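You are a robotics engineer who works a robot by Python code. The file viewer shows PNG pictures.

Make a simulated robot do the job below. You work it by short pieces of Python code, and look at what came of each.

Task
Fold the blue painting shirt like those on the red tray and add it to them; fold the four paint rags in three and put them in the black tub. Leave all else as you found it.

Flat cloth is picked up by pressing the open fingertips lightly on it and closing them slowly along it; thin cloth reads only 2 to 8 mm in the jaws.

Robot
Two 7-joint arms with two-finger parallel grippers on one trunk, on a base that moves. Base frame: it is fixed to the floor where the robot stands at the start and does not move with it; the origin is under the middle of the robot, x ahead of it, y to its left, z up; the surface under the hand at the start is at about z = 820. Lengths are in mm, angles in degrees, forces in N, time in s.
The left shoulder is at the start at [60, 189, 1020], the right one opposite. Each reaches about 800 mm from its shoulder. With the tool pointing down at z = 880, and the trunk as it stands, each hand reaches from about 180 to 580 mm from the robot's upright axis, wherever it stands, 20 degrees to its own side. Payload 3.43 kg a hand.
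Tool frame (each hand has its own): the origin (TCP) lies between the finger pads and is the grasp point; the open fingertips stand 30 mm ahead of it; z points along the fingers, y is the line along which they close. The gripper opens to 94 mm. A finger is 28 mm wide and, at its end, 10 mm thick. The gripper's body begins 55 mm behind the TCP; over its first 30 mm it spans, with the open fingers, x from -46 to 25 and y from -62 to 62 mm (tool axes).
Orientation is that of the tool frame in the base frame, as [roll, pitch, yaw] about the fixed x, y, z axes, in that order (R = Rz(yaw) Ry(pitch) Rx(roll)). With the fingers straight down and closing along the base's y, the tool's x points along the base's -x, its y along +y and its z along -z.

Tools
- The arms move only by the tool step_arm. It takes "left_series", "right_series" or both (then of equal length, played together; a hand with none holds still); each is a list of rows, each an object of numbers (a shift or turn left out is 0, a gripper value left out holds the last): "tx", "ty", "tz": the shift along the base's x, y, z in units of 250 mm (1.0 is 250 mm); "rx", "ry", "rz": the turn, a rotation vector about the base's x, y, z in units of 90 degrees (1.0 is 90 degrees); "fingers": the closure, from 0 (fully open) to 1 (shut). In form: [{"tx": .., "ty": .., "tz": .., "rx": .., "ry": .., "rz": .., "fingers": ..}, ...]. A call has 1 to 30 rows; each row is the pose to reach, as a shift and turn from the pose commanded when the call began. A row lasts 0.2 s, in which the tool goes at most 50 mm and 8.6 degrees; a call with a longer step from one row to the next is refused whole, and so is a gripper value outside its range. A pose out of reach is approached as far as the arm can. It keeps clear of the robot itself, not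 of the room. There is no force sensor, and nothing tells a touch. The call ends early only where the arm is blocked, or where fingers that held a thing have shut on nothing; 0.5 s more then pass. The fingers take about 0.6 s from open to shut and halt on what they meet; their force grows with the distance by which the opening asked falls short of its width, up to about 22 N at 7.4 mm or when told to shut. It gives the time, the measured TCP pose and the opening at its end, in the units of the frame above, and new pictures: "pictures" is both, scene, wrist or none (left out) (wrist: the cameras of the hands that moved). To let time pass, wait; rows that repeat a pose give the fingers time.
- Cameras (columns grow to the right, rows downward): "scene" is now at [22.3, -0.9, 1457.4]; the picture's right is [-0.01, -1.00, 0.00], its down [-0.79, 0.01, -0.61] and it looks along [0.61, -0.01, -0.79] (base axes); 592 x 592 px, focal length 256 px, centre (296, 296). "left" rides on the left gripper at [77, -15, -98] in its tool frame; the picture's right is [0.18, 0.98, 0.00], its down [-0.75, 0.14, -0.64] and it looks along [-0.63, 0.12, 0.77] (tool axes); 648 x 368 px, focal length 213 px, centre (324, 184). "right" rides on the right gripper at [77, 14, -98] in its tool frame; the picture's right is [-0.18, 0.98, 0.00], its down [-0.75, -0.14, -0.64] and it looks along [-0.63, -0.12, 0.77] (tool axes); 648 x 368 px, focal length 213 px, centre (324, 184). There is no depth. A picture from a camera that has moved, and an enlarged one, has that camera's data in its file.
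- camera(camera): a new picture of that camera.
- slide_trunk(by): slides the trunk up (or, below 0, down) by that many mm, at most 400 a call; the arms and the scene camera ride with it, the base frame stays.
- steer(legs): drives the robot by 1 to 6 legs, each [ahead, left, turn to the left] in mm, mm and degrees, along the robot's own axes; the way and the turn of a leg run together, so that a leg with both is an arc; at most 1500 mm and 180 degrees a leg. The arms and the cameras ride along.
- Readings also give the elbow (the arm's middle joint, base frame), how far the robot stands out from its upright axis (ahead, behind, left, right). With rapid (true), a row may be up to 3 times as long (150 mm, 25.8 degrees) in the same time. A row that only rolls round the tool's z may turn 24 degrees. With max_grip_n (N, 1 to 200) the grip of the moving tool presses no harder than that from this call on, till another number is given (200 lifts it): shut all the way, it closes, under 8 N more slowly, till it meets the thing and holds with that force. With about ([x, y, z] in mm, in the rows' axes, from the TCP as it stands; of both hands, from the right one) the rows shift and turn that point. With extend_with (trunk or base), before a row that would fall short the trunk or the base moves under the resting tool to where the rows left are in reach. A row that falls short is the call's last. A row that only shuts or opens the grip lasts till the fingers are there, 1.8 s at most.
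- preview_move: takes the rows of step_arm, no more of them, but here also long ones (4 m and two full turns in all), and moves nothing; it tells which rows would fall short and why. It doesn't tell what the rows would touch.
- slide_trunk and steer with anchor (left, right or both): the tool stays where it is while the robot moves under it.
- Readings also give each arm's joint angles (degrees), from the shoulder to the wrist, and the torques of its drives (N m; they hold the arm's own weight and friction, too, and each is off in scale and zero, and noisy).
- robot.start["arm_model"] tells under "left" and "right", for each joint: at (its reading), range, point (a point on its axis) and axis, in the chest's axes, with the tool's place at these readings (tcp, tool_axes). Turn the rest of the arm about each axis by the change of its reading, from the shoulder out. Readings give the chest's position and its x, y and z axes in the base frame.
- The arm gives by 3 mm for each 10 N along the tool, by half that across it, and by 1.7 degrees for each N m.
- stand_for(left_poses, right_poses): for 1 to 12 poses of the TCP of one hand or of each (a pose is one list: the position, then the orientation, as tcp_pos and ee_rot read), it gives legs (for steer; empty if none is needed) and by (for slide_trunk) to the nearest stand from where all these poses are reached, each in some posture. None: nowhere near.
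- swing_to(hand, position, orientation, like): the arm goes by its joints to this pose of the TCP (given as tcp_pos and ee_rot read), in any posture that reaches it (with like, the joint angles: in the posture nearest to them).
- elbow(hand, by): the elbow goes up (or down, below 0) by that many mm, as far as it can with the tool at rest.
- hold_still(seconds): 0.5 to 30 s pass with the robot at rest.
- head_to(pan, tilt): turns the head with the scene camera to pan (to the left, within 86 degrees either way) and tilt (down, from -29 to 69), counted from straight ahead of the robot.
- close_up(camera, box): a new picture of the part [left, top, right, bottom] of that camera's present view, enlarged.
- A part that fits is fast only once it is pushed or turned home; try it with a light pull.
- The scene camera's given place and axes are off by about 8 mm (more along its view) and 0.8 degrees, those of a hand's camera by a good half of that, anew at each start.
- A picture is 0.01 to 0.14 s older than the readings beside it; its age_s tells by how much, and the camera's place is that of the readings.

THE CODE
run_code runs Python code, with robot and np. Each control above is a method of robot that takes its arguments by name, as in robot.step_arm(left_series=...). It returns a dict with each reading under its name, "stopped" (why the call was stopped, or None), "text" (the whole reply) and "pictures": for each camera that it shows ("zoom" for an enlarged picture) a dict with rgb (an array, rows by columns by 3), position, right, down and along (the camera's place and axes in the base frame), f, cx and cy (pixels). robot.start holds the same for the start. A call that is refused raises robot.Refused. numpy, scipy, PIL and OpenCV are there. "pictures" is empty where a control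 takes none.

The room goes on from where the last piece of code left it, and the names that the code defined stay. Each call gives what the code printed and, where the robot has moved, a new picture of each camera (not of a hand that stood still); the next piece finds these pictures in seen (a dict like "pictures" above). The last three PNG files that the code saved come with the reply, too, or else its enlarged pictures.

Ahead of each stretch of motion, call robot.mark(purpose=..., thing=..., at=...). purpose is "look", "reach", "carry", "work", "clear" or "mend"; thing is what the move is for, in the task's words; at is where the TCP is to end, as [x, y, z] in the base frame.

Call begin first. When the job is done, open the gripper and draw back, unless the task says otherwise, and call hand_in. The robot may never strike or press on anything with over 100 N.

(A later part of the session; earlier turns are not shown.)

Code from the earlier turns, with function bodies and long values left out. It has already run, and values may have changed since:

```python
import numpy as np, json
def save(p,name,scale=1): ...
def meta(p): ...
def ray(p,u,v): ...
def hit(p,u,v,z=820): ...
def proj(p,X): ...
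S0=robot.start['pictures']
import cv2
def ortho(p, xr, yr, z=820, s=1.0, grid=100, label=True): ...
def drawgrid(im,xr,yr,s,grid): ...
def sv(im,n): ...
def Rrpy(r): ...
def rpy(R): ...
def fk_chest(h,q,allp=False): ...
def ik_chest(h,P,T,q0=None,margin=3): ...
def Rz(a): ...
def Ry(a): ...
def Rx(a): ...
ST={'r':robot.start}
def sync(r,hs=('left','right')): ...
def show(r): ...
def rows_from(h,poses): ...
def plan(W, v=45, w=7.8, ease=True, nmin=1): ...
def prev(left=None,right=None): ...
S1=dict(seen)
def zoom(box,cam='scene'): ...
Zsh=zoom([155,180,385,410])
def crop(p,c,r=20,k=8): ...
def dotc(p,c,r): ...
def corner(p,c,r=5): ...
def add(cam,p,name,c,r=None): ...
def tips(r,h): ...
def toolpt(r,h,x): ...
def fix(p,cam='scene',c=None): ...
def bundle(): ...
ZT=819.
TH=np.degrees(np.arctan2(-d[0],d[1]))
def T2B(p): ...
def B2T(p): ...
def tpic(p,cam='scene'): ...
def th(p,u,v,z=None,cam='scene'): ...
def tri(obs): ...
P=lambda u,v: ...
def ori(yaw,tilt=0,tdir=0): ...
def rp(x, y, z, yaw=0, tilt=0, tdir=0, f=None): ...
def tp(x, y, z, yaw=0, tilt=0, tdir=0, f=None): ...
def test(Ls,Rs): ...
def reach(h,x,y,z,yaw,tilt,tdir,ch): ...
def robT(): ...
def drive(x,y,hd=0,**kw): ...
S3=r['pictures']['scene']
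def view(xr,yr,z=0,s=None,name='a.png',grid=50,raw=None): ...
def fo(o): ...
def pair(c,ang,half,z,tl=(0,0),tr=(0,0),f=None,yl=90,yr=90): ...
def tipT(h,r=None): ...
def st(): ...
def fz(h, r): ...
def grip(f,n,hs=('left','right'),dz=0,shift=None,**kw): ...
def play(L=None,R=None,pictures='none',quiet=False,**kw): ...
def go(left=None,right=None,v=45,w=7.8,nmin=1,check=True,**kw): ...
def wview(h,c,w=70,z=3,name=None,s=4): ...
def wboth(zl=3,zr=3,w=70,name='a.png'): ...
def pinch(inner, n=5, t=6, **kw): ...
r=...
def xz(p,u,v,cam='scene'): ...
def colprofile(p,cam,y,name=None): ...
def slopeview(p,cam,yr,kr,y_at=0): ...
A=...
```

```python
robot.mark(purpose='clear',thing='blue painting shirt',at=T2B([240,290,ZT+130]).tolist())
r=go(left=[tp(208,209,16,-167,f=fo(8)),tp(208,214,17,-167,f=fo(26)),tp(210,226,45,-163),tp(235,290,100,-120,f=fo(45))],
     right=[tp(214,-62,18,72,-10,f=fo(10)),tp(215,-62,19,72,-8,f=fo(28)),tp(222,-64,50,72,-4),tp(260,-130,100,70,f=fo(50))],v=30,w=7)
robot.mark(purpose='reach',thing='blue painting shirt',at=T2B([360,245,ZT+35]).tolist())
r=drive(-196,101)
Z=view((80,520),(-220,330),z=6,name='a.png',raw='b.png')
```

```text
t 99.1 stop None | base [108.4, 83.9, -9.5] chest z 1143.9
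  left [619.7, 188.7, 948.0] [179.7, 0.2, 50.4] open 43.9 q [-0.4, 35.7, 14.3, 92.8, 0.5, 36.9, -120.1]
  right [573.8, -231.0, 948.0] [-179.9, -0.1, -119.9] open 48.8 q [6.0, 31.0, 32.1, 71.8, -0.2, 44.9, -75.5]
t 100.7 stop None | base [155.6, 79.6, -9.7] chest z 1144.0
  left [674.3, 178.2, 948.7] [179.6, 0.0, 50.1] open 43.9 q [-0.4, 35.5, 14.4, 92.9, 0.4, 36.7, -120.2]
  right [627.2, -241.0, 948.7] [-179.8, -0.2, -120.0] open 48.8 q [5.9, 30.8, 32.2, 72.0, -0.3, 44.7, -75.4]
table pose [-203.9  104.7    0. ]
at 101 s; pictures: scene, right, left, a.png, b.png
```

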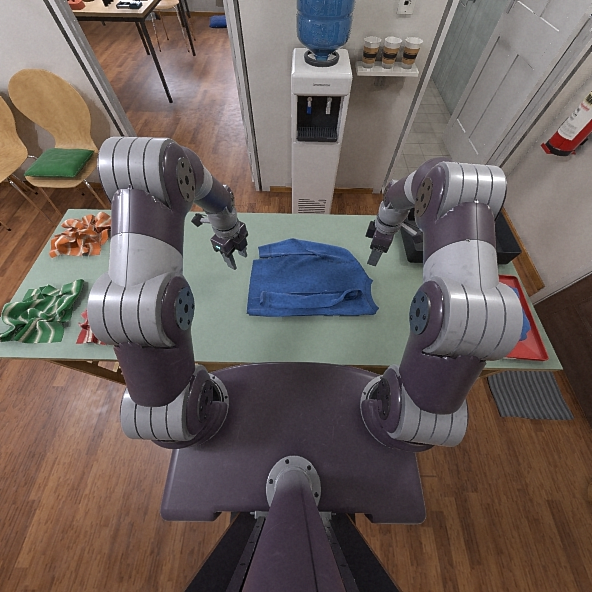

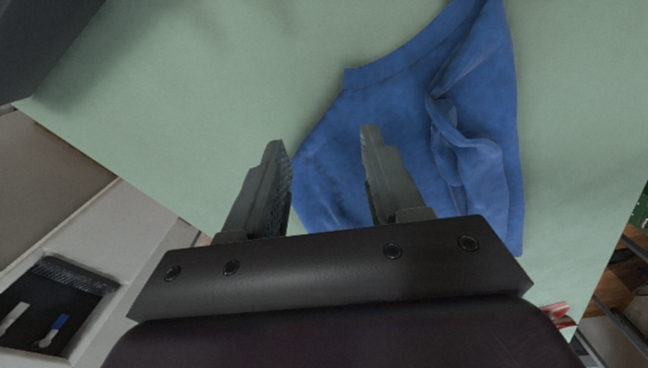

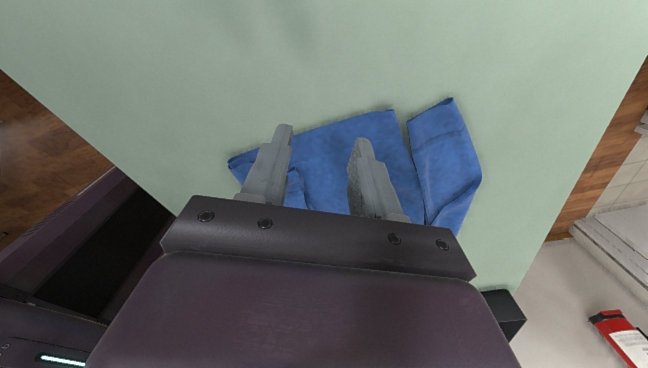

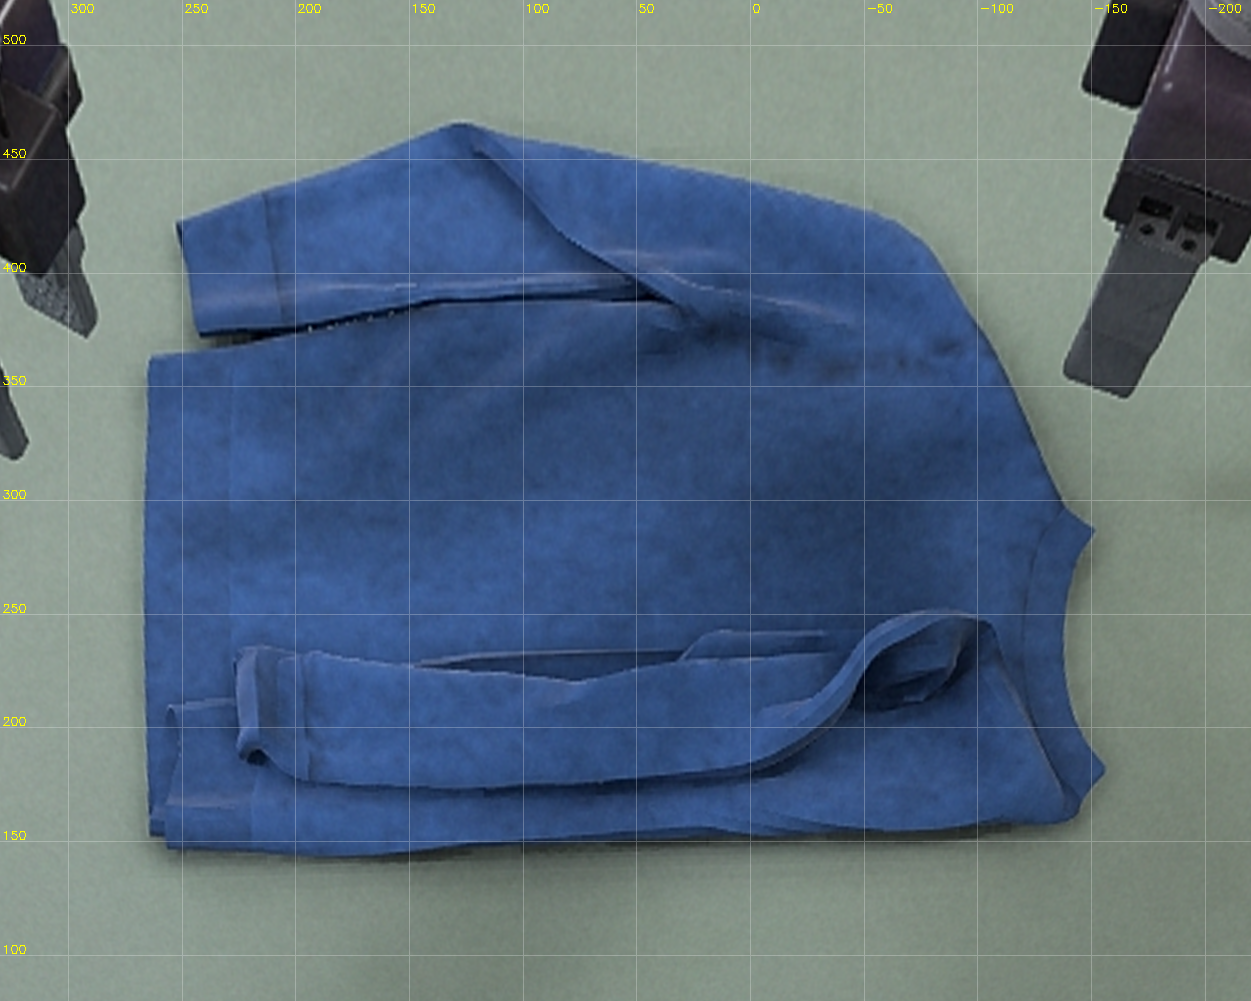

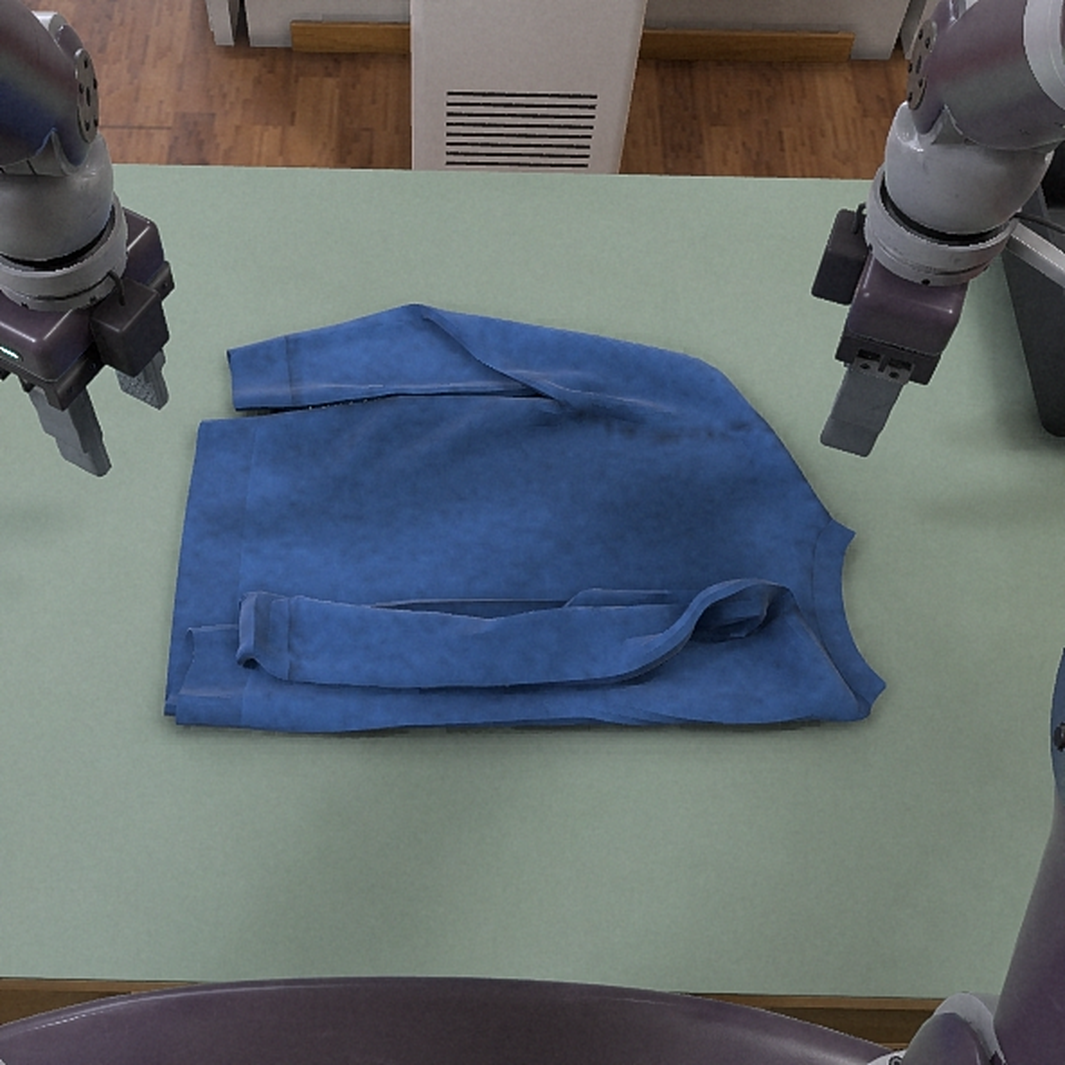

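```python
def robT():
    r=ST['r']; c=np.array(r['chest position']); a=np.array(r['chest axes'][0]); hd=np.degrees(np.arctan2(a[1],a[0])); p=B2T(c); return np.array([p[0],p[1],hd-TH])
print(robT())
r=go(left=[tp(345,260,45,-92,f=fo(32)),tp(353,257,14,-90)],right=[tp(398,-78,45,70,f=fo(44)),tp(404,-72,16,70)],v=35); st()
wboth(3,3)
```

```text
[-1.97395997e+02  1.04397963e+02  1.30991832e-02]
t 102.5 stop None | base [155.5, 79.6, -9.7] chest z 1144.0
  left [730.7, 135.8, 862.7] [179.9, 0.3, 80.3] open 31.0 q [-4.1, 56.9, 11.6, 72.3, 0.4, 39.0, -86.2]
  right [725.3, -196.8, 864.5] [179.8, 0.0, -119.5] open 44.6 q [-1.3, 62.8, 19.5, 44.1, 0.1, 53.7, -69.0]
left tip [353.5 256.9  13.7] cmd [353. 257.  14.] open 31.0 tq [0.56, -16.76, -9.45, -3.84, 0.05, -0.14, -0.12]
right tip [404.1 -71.6  15.5] cmd [404. -72.  16.] open 44.6 tq [0.45, -17.26, -9.72, -4.65, 0.06, 0.02, -0.09]
at 103 s; pictures: scene, right, left, a.png
```

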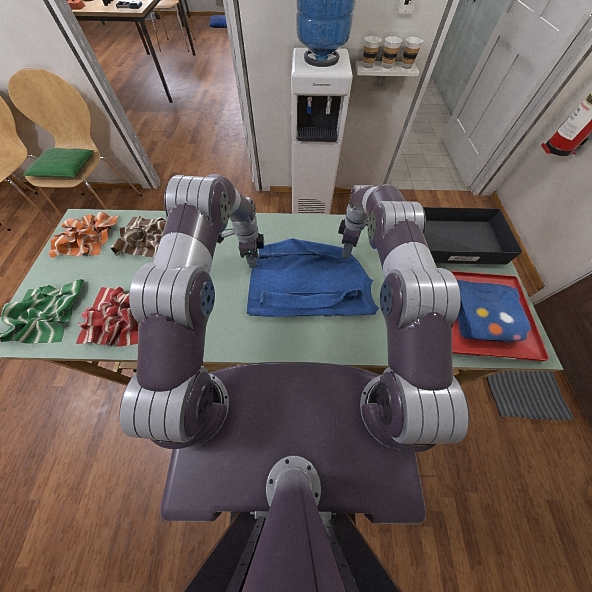

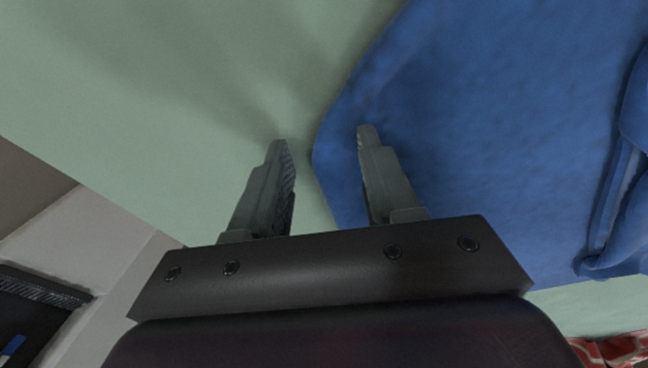

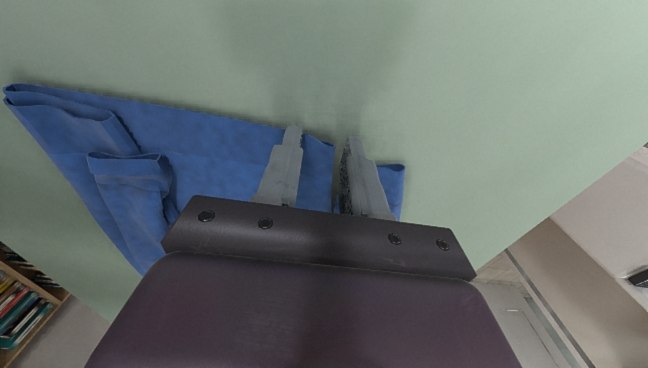

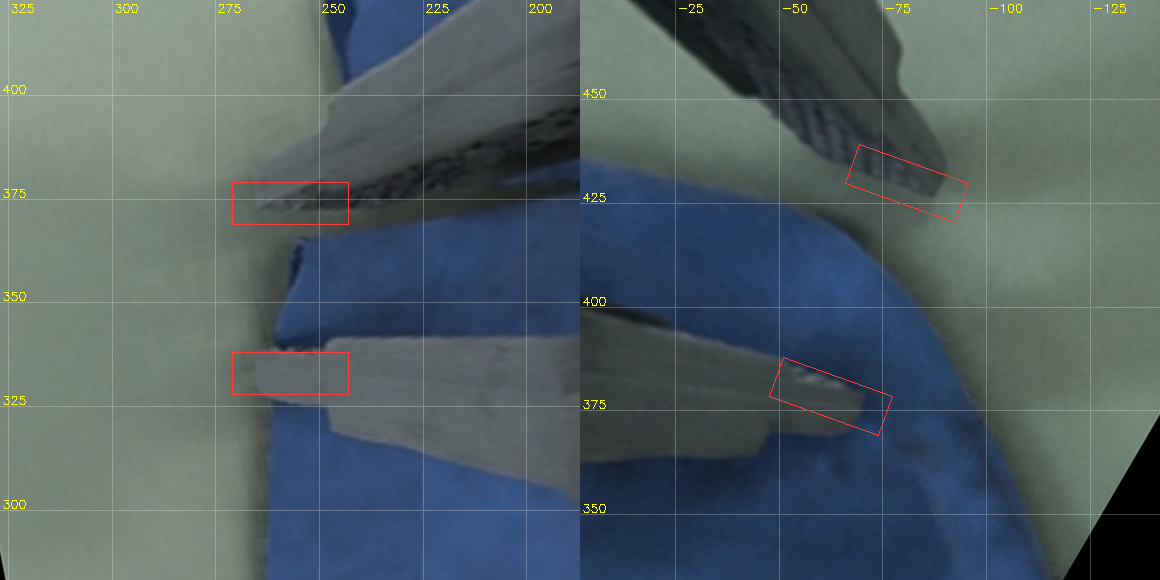

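```python
robot.mark(purpose='work',thing='blue painting shirt',at=T2B([295,252,ZT+50]).tolist())
r=go(left=[tp(354,253,2.5,-90)],right=[tp(404,-70,2.5,70)],v=12,quiet=True); st()
r=pinch({'left':(-1,0),'right':(-1,0)},n=4); st()
assert r['left_opening']>1.5 and r['right_opening']>1.5
r=go(left=[tp(335,253,24,-90,2),tp(318,253,34,-90,8),tp(303,253,30,-90,15),tp(294,253,22,-90,20)],
     right=[tp(378,-64,40,76,3),tp(335,-64,60,88,8),tp(302,-64,46,100,14),tp(288,-64,26,106,18)],v=25,w=6); st()
Z=view((80,520),(-220,330),z=8,name='a.png',raw='b.png')
```

```text
left tip [354.4 253.9   5.5] cmd [354.  253.    2.5] open 30.7 tq [-0.7, -14.26, -7.91, -2.97, 0.23, -0.02, -0.01]
right tip [404.6 -70.7   6.2] cmd [404.  -70.    2.5] open 44.6 tq [-1.34, -14.07, -7.18, -3.09, 0.42, -0.08, 0.03]
t 105.0 stop None | base [155.5, 79.6, -9.7] chest z 1143.9
  left [720.4, 133.5, 854.4] [179.6, 0.1, 80.1] open 2.6 q [-4.7, 56.0, 13.1, 74.3, 0.2, 36.0, -85.6]
  right [711.1, -186.5, 855.0] [-179.9, 0.2, -119.9] open 3.3 q [-2.2, 59.2, 23.3, 48.5, 0.2, 48.8, -67.7]
left tip [343.9 253.    5.4] cmd [341.6 253.    2.5] open 2.6 tq [0.19, -12.88, -6.72, -2.17, 0.07, 0.23, -0.08]
right tip [388.6 -63.8   6. ] cmd [385.9 -63.4   2.5] open 3.3 tq [-0.59, -12.37, -5.96, -2.12, 0.24, 0.48, -0.06]
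t 107.4 stop None | base [155.5, 79.6, -9.7] chest z 1143.9
  left [662.5, 143.1, 869.4] [160.1, -0.1, 80.3] open 2.6 q [-6.7, 19.9, 56.2, 80.6, -34.8, 4.2, -49.0]
  right [603.8, -167.9, 873.5] [-162.8, -4.8, -84.4] open 3.3 q [-3.3, 21.0, 51.9, 84.5, -11.9, 4.7, -91.1]
left tip [295.2 252.8  22.2] cmd [294. 253.  22.] open 2.6 tq [0.5, -12.04, -8.91, -2.87, 0.07, -0.29, -0.11]
right tip [288.8 -63.6  25.9] cmd [288. -64.  26.] open 3.3 tq [0.6, -11.52, -8.06, -2.6, 0.03, -0.34, -0.08]
at 107 s; pictures: scene, right, left, a.png, b.png
```

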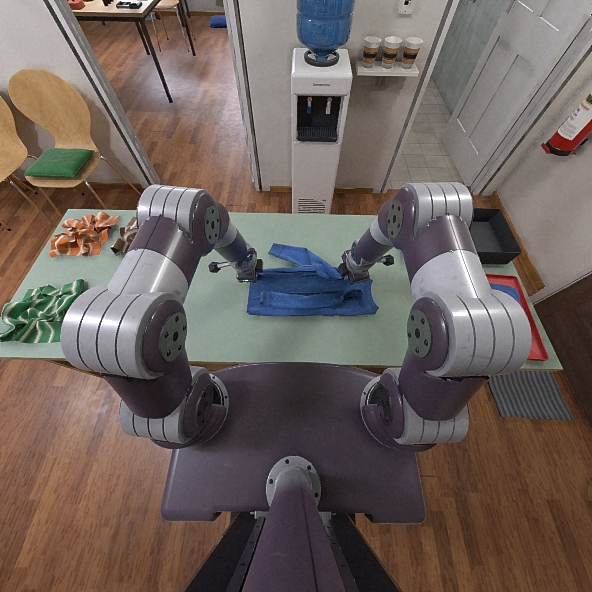

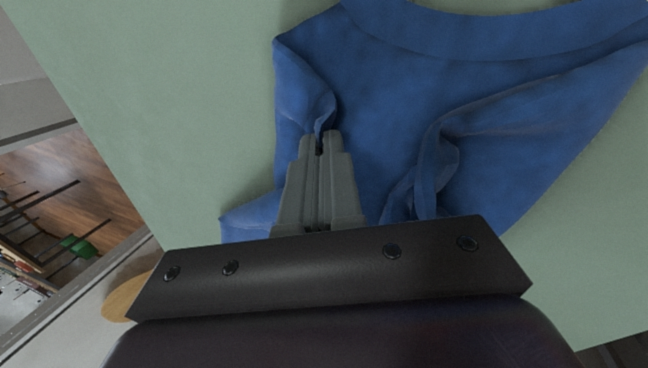

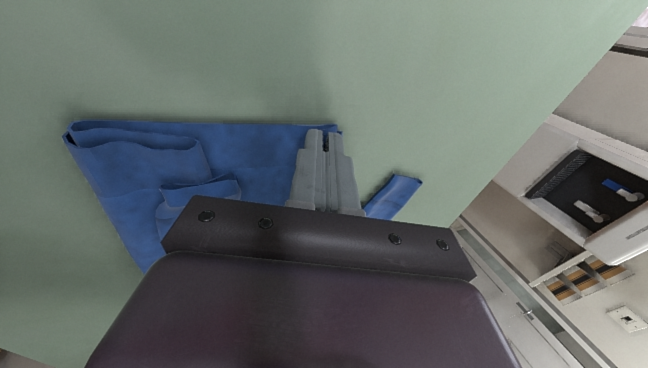

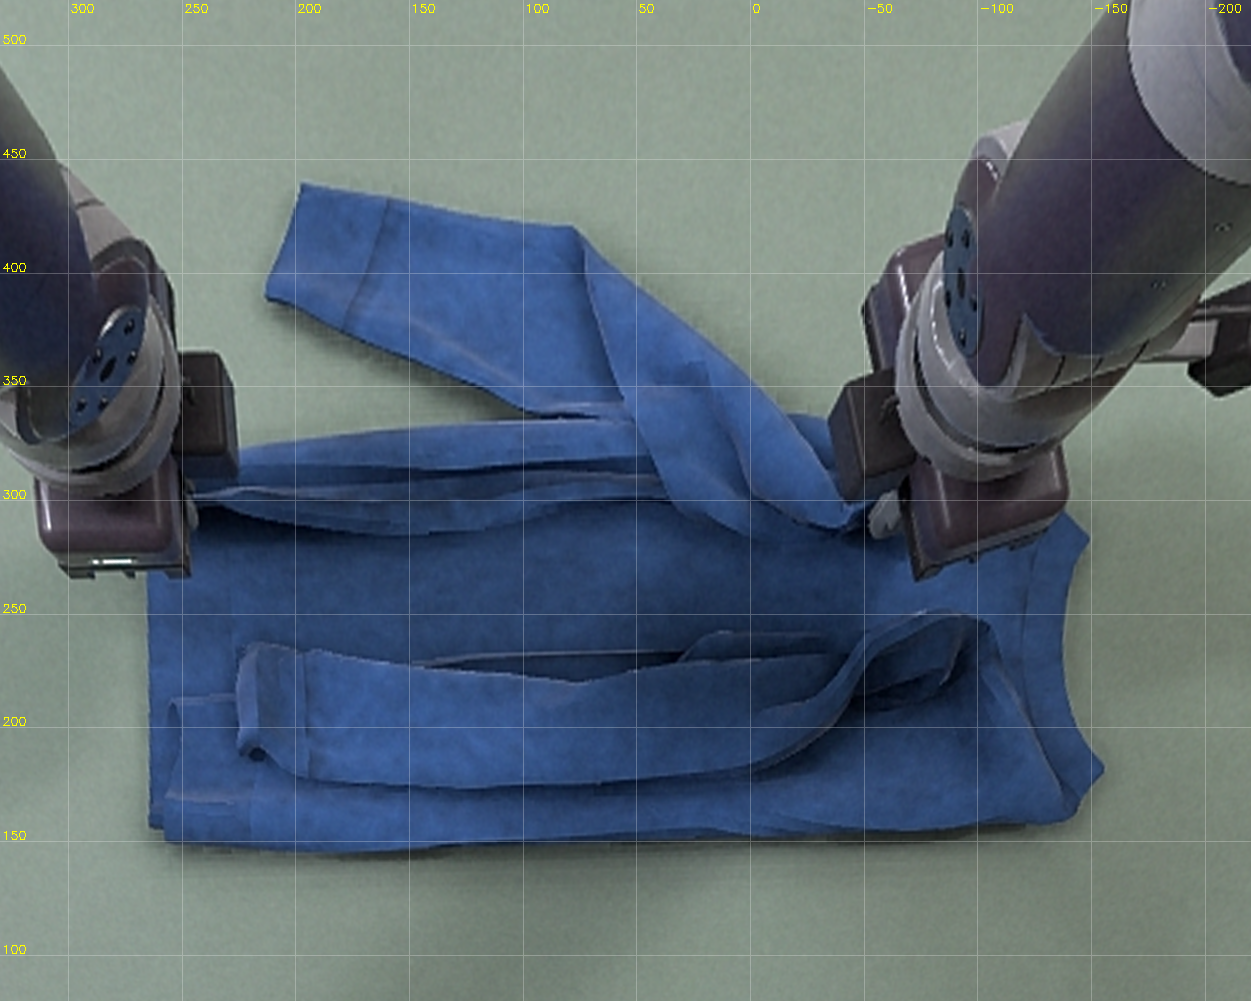

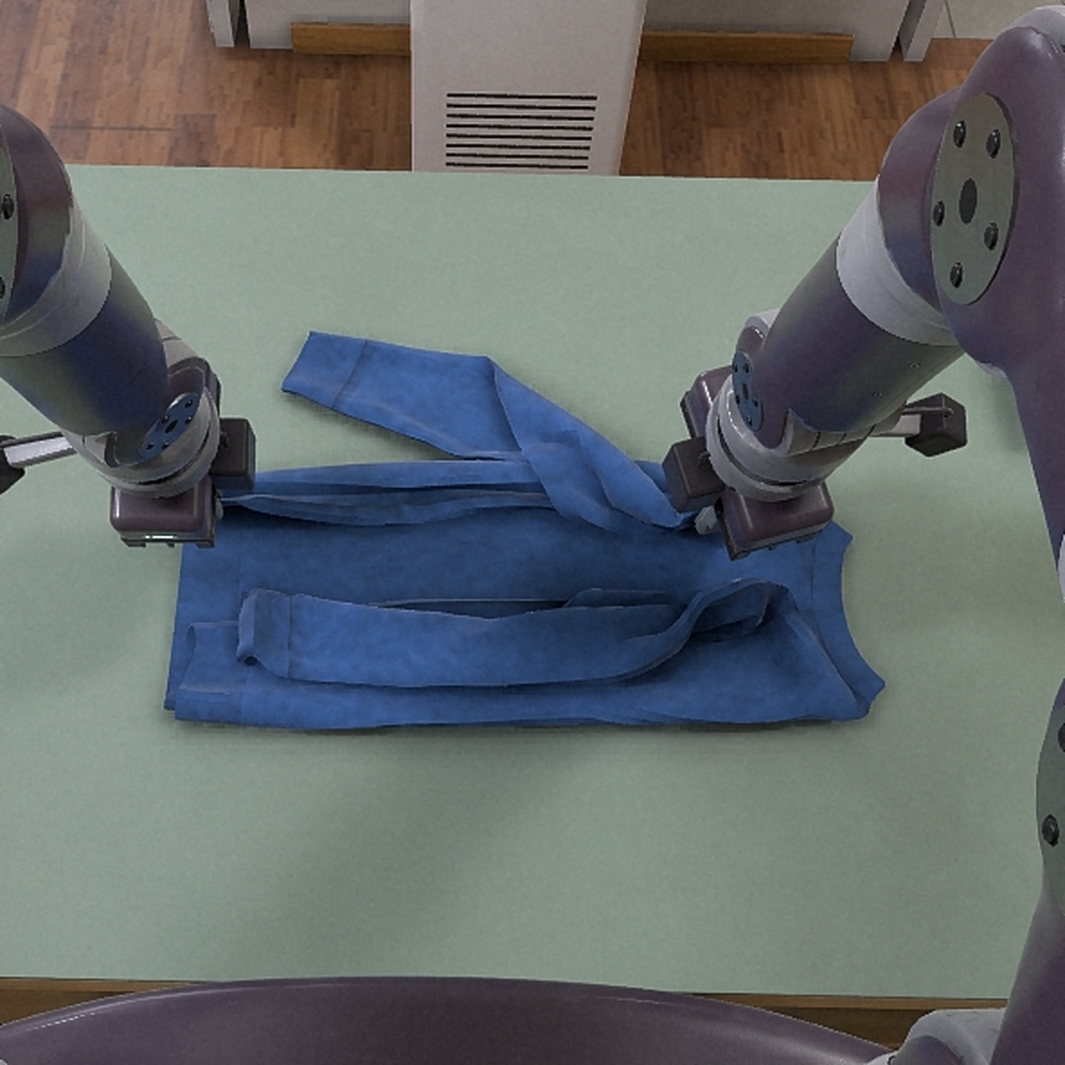

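```python
r=go(left=[tp(288,253,22,-90,18)],right=[tp(264,-62,26,106,18)],v=15,quiet=True)
Z=view((80,520),(-220,330),z=8,name='b.png')
robot.mark(purpose='reach',thing='blue painting shirt',at=T2B([400,180,ZT+35]).tolist())
r=go(left=[tp(286,253,19,-90,14,f=fo(8)),tp(278,253,18,-90,4,f=fo(22)),tp(248,253,18,-90,0),tp(252,256,55,-92),tp(330,260,75,-130,f=fo(38))],v=35,w=7); st()
Z=view((80,520),(-220,330),z=8,name='a.png')
```

```text
t 111.1 stop None | base [155.5, 79.6, -9.7] chest z 1143.8
  left [709.0, 142.6, 923.6] [-179.8, 0.1, 40.2] open 36.6 q [-4.1, 49.6, 3.6, 86.6, -0.1, 40.3, -126.0]
  right [579.9, -162.0, 873.3] [-162.8, -4.8, -84.5] open 3.3 q [-3.9, 12.9, 61.7, 83.7, -17.3, 4.0, -85.0]
left tip [330.8 260.1  74.6] cmd [330. 260.  75.] open 36.6 tq [0.24, -16.39, -8.87, -3.52, 0.06, -0.13, -0.04]
right tip [264.2 -61.9  25.7] cmd [264. -62.  26.] open 3.3 tq [0.27, -10.69, -8.04, -2.65, 0.03, -0.35, -0.08]
at 111 s; pictures: scene, right, left, b.png, a.png
```

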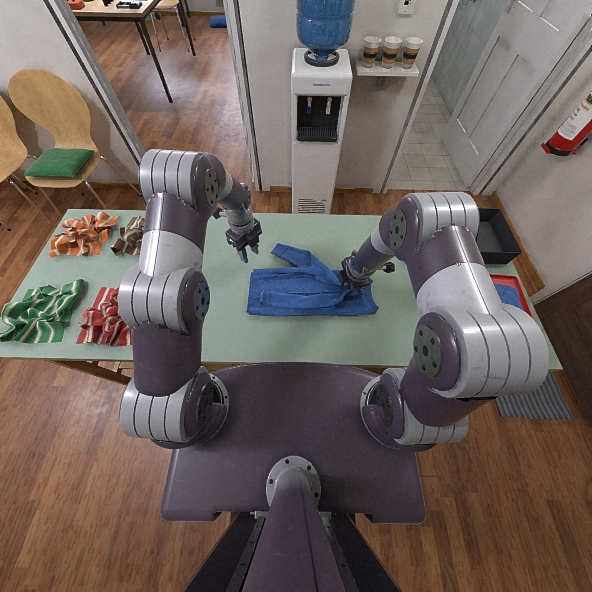

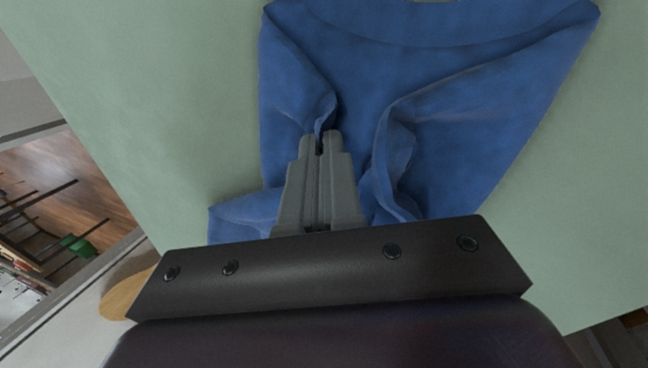

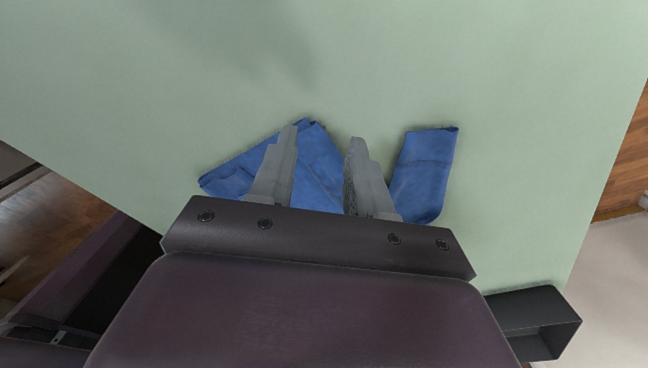

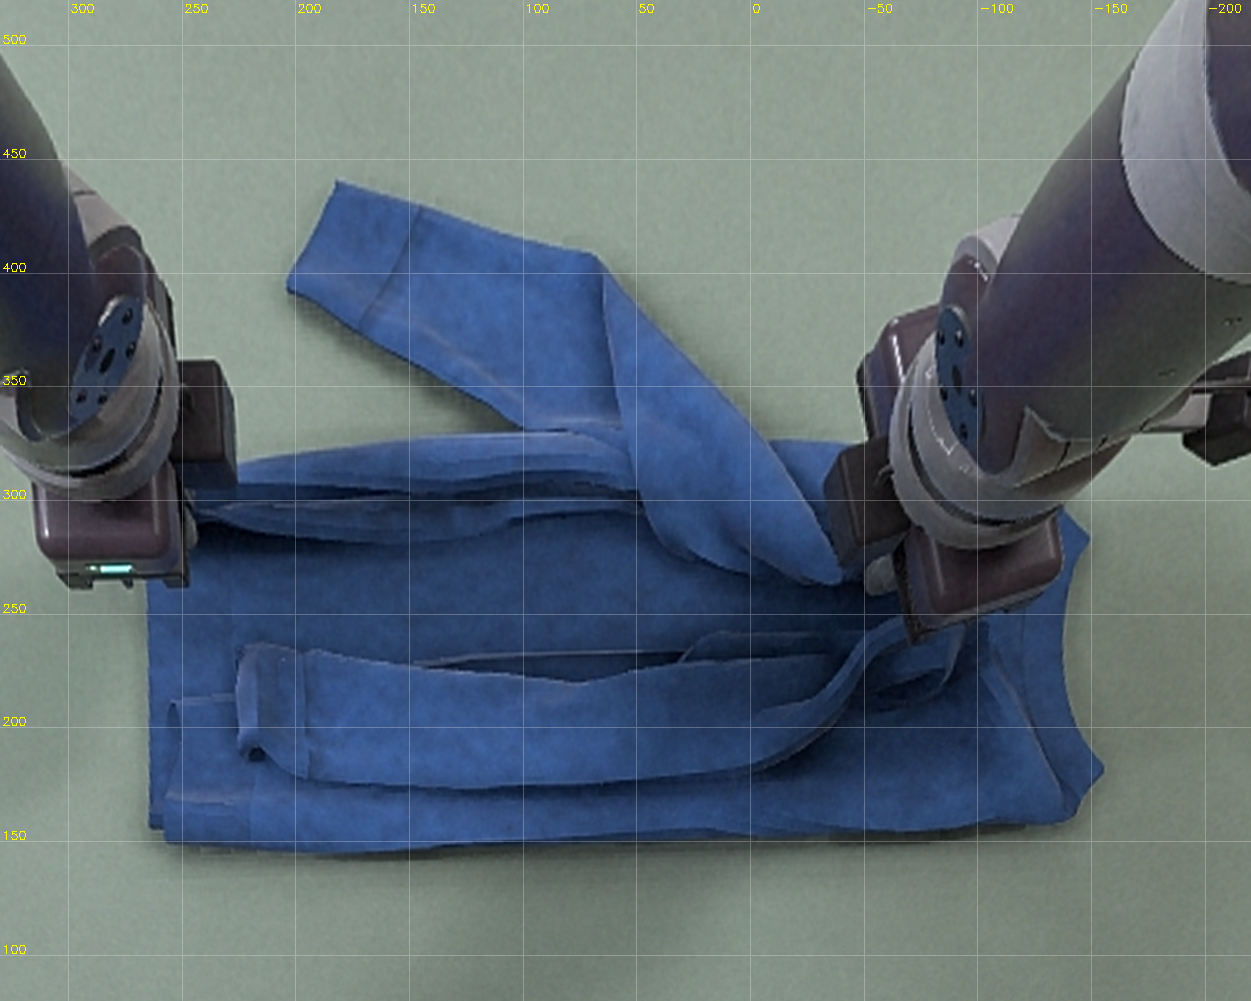

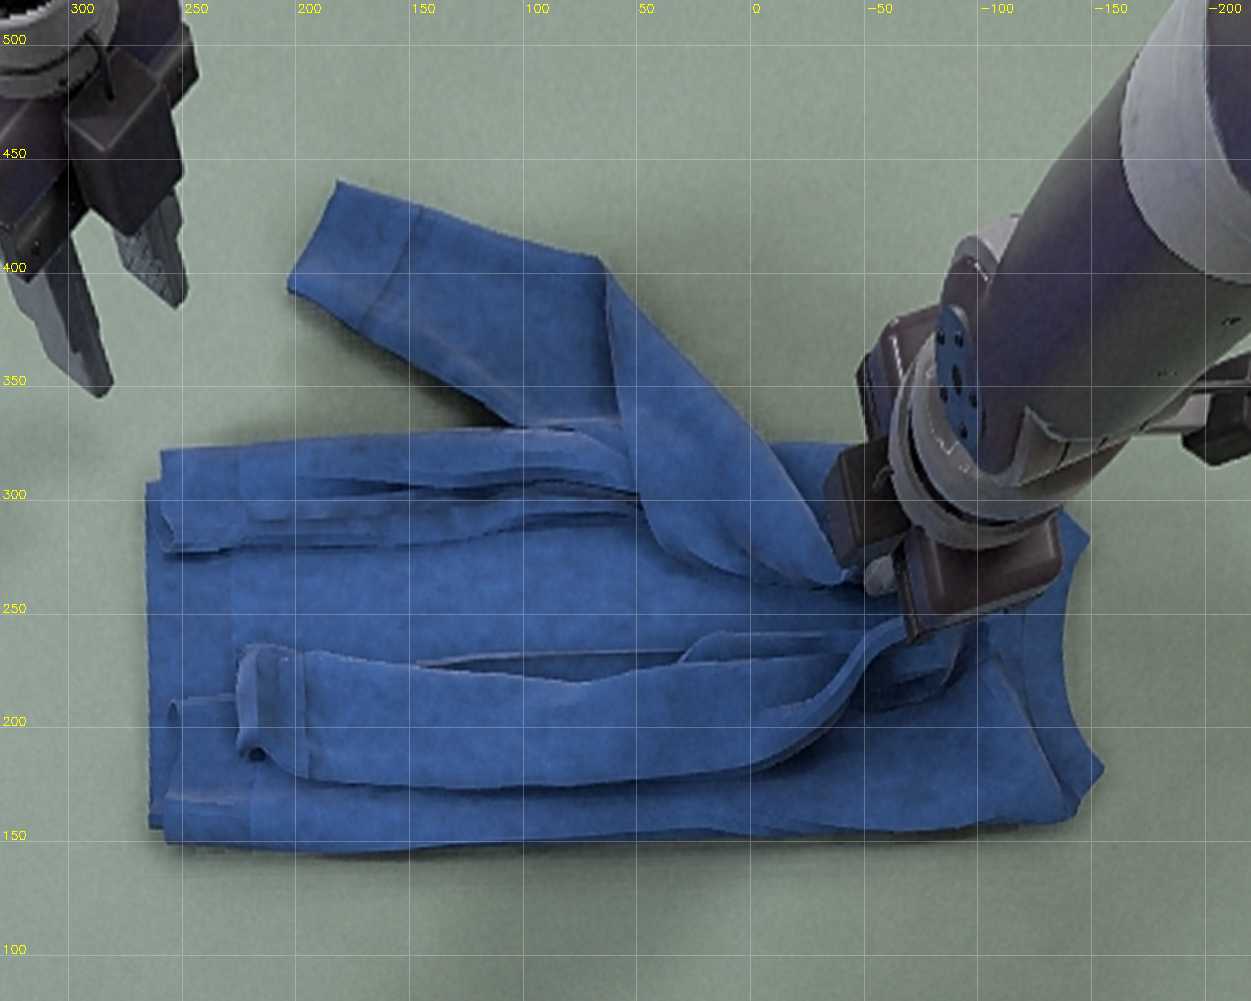

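```python
r=go(left=[tp(395,200,45,-60),tp(405,184,16,-25,1)],w=8.2); st()
sv(wview('left',tipT('left').round(),70,3),'a.png')
```

```text
t 114.3 stop None | base [155.5, 79.6, -9.7] chest z 1143.8
  left [769.5, 55.1, 864.4] [179.6, 1.2, 145.4] open 36.6 q [-11.5, 73.0, -1.6, 56.2, -0.1, 51.0, -13.3]
  right [579.9, -162.2, 873.2] [-162.8, -4.8, -84.5] open 3.3 q [-3.9, 12.8, 61.7, 83.7, -17.4, 4.0, -85.0]
left tip [406.  184.   15.4] cmd [405. 184.  16.] open 36.6 tq [0.33, -19.05, -9.96, -4.25, 0.06, -0.16, -0.12]
right tip [264.2 -62.1  25.6] cmd [264. -62.  26.] open 3.3 tq [0.2, -10.93, -7.81, -3.08, -0.02, -0.26, -0.07]
at 114 s; pictures: scene, left, a.png
```

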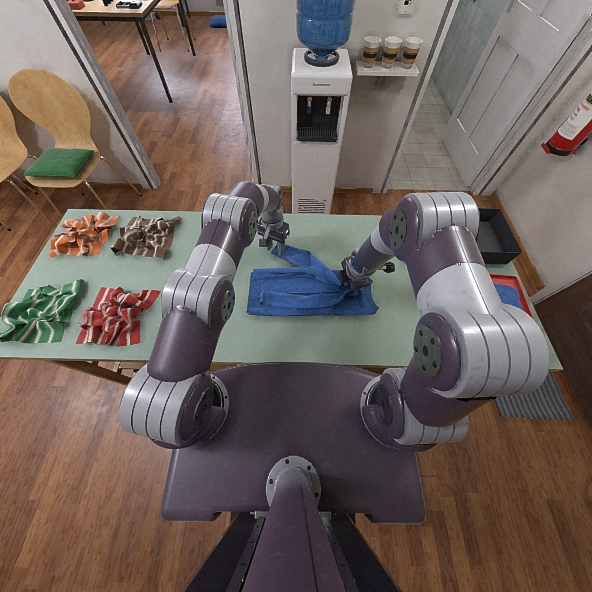

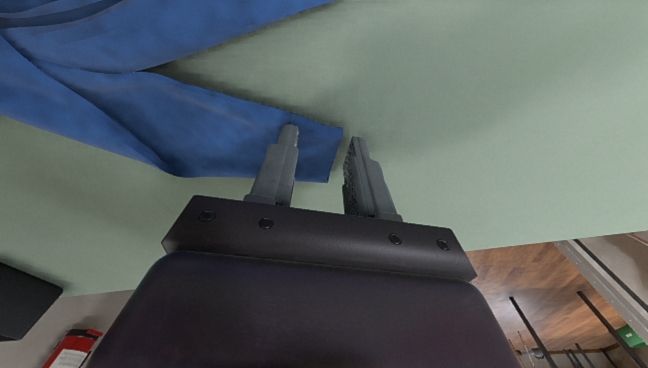

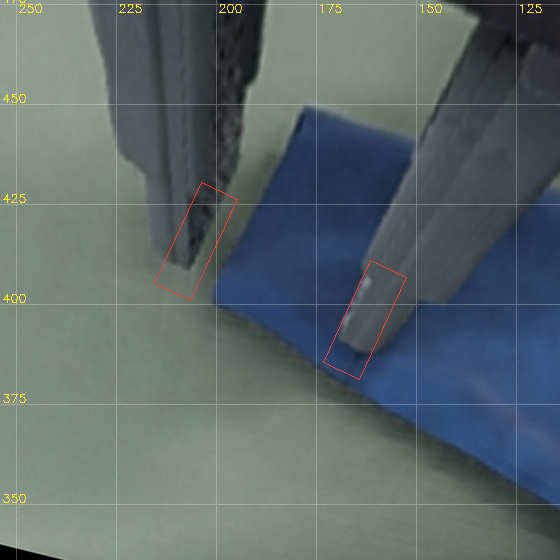

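```python
robot.mark(purpose='work',thing='blue painting shirt',at=T2B([268,212,ZT+50]).tolist())
r=go(left=[tp(410,184,3,-25,2)],v=12,quiet=True); st()
r=pinch({'left':(-0.42,-0.91)},n=4); st()
assert r['left_opening']>1.5
r=go(left=[tp(395,168,50,-23,2),tp(335,190,75,-12),tp(275,208,52,-3),tp(266,212,28,0)],v=32,w=7); st()
Z=view((80,520),(-220,330),z=10,name='a.png',raw='b.png')
```

```text
left tip [410.4 183.5   5.8] cmd [410. 184.   3.] open 36.6 tq [0.08, -15.51, -8.68, -4.11, 0.12, -0.78, -0.06]
right tip [263.8 -62.   25.7] cmd [264. -62.  26.] open 3.3 tq [0.17, -10.51, -7.97, -2.94, 0.02, -0.27, -0.08]
t 116.9 stop None | base [155.5, 79.6, -9.7] chest z 1143.9
  left [766.2, 41.3, 854.6] [179.1, 1.9, 145.2] open 3.0 q [-13.0, 74.0, -1.1, 55.5, -0.7, 49.4, -11.6]
  right [579.8, -162.1, 873.3] [-162.8, -4.8, -84.5] open 3.3 q [-3.9, 13.0, 61.6, 83.7, -17.3, 4.0, -85.0]
left tip [405.5 169.9   5.6] cmd [403.5 170.1   2.8] open 3.0 tq [-0.55, -14.98, -7.7, -3.18, 0.32, -0.08, -0.08]
right tip [264.1 -62.   25.7] cmd [264. -62.  26.] open 3.3 tq [0.11, -10.8, -7.88, -3.08, 0.0, -0.28, -0.06]
t 119.0 stop None | base [155.5, 79.6, -9.7] chest z 1143.8
  left [637.4, 106.1, 877.0] [179.7, -0.3, 170.3] open 3.0 q [-11.5, 44.1, 14.4, 95.6, -0.6, 26.0, 12.0]
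  right [580.1, -162.2, 873.2] [-162.8, -4.8, -84.4] open 3.3 q [-3.9, 13.0, 61.6, 83.7, -17.3, 4.0, -85.0]
left tip [266.3 212.2  28. ] cmd [266. 212.  28.] open 3.0 tq [0.06, -15.05, -8.28, -2.63, -0.03, 0.02, -0.02]
right tip [264.4 -62.   25.6] cmd [264. -62.  26.] open 3.3 tq [0.22, -11.35, -7.87, -2.68, -0.01, -0.34, -0.07]
at 119 s; pictures: scene, left, a.png, b.png
```

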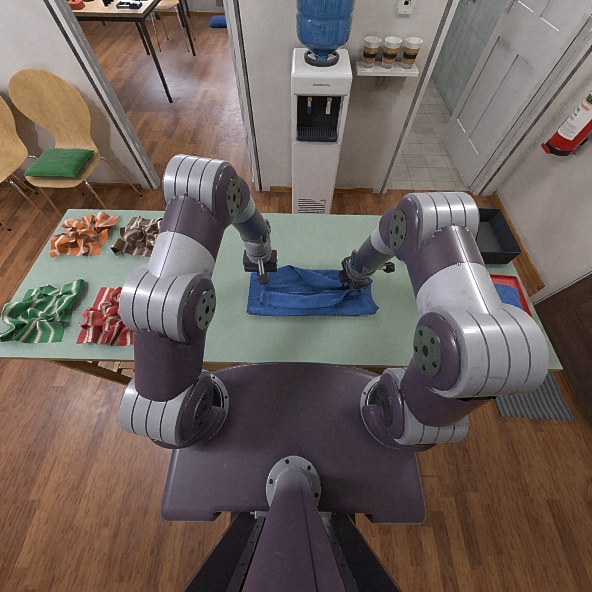

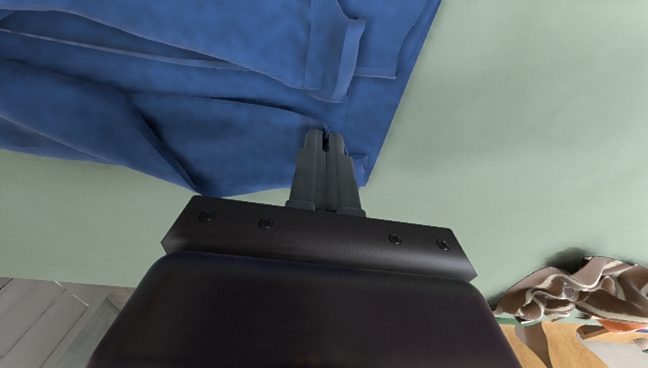

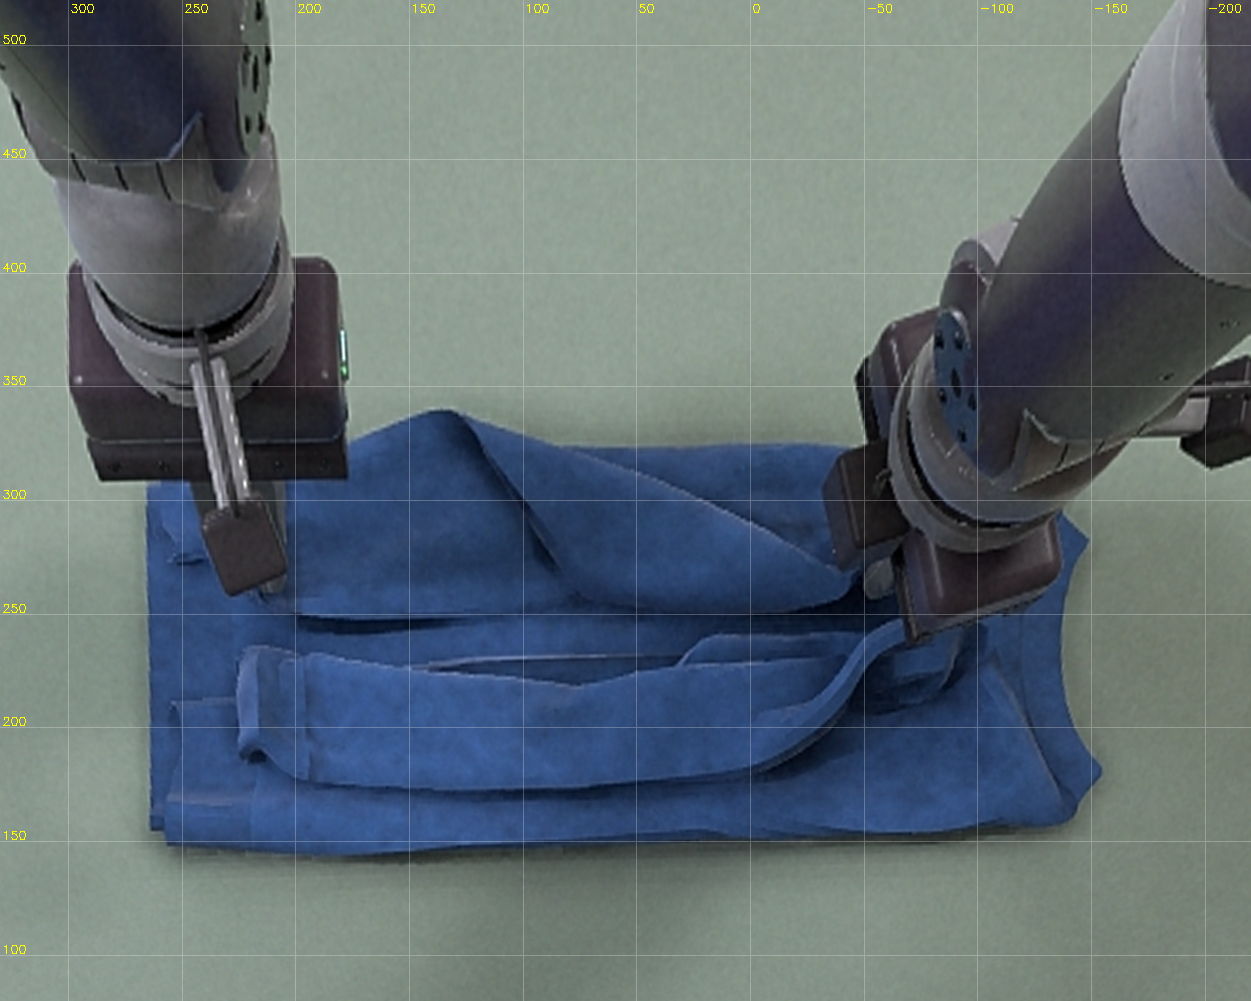

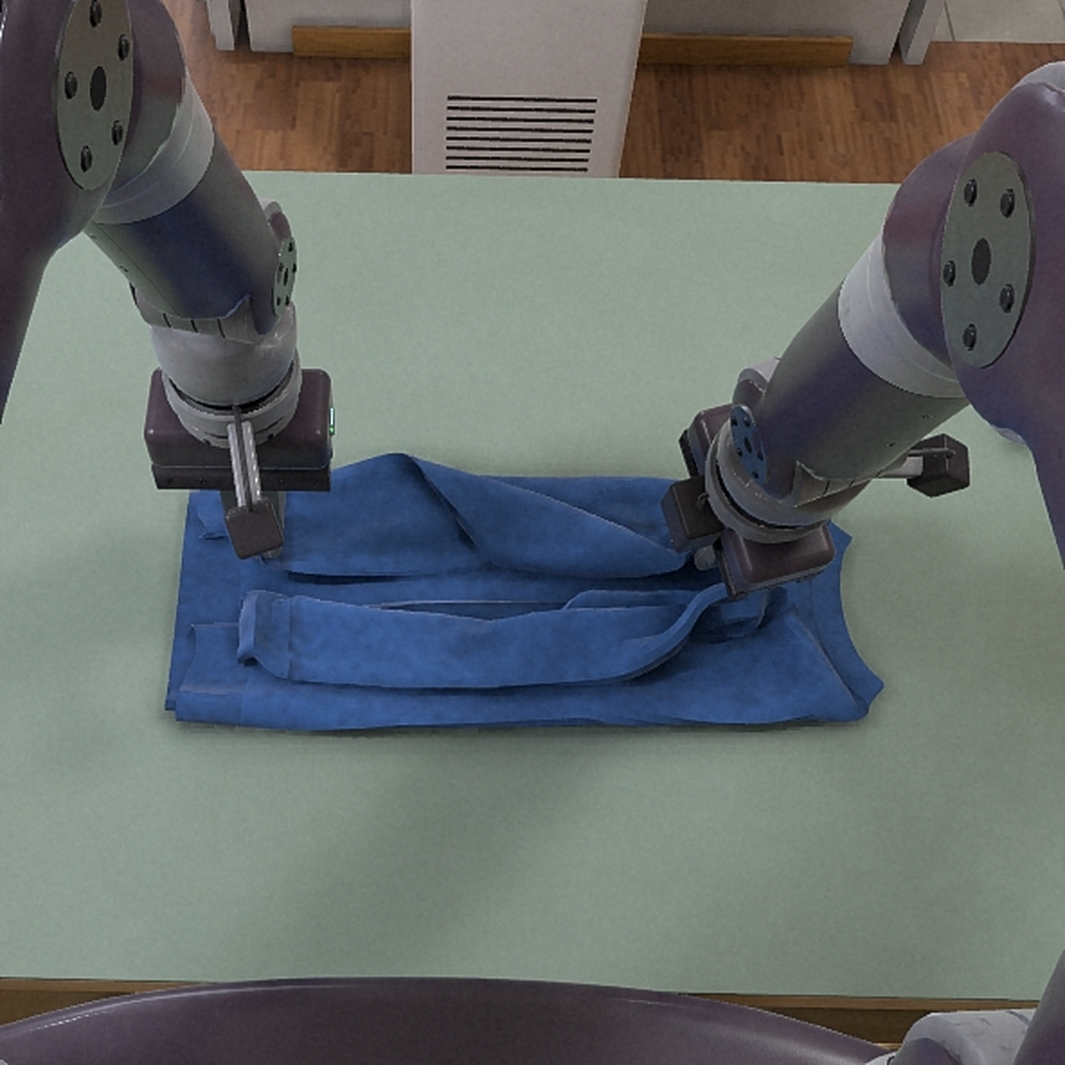

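```python
r=go(left=[tp(243,213,30,0),tp(243,214,22,0)],right=[tp(258,-62,26,106,16),tp(257,-62,22,106,14)],v=15,quiet=True)
robot.mark(purpose='clear',thing='blue painting shirt',at=T2B([200,250,ZT+130]).tolist())
r=go(left=[tp(243,215,21,0,f=fo(8)),tp(243,226,22,0,f=fo(24)),tp(243,250,22,0),tp(235,262,55,0),tp(190,270,100,0,f=fo(40))],
     right=[tp(257,-62,21,106,12,f=fo(8)),tp(252,-62,22,106,4,f=fo(26)),tp(248,-62,28,106,0),tp(255,-75,60,110),tp(300,-170,100,140,f=fo(40))],v=30,w=7)
Z=view((80,400),(-200,320),z=10,name='a.png',raw='b.png')
```

```text
t 122.7 stop None | base [155.5, 79.6, -9.7] chest z 1146.7
  left [572.8, 175.9, 948.9] [-179.8, -0.1, 170.1] open 38.9 q [-4.0, 22.3, 19.2, 115.4, 0.4, 23.1, 3.3]
  right [606.5, -276.2, 948.4] [-180.0, 0.4, -49.8] open 38.9 q [11.1, 33.1, 25.8, 79.1, 0.2, 42.2, -151.3]
at 123 s; pictures: scene, right, left, a.png, b.png
```

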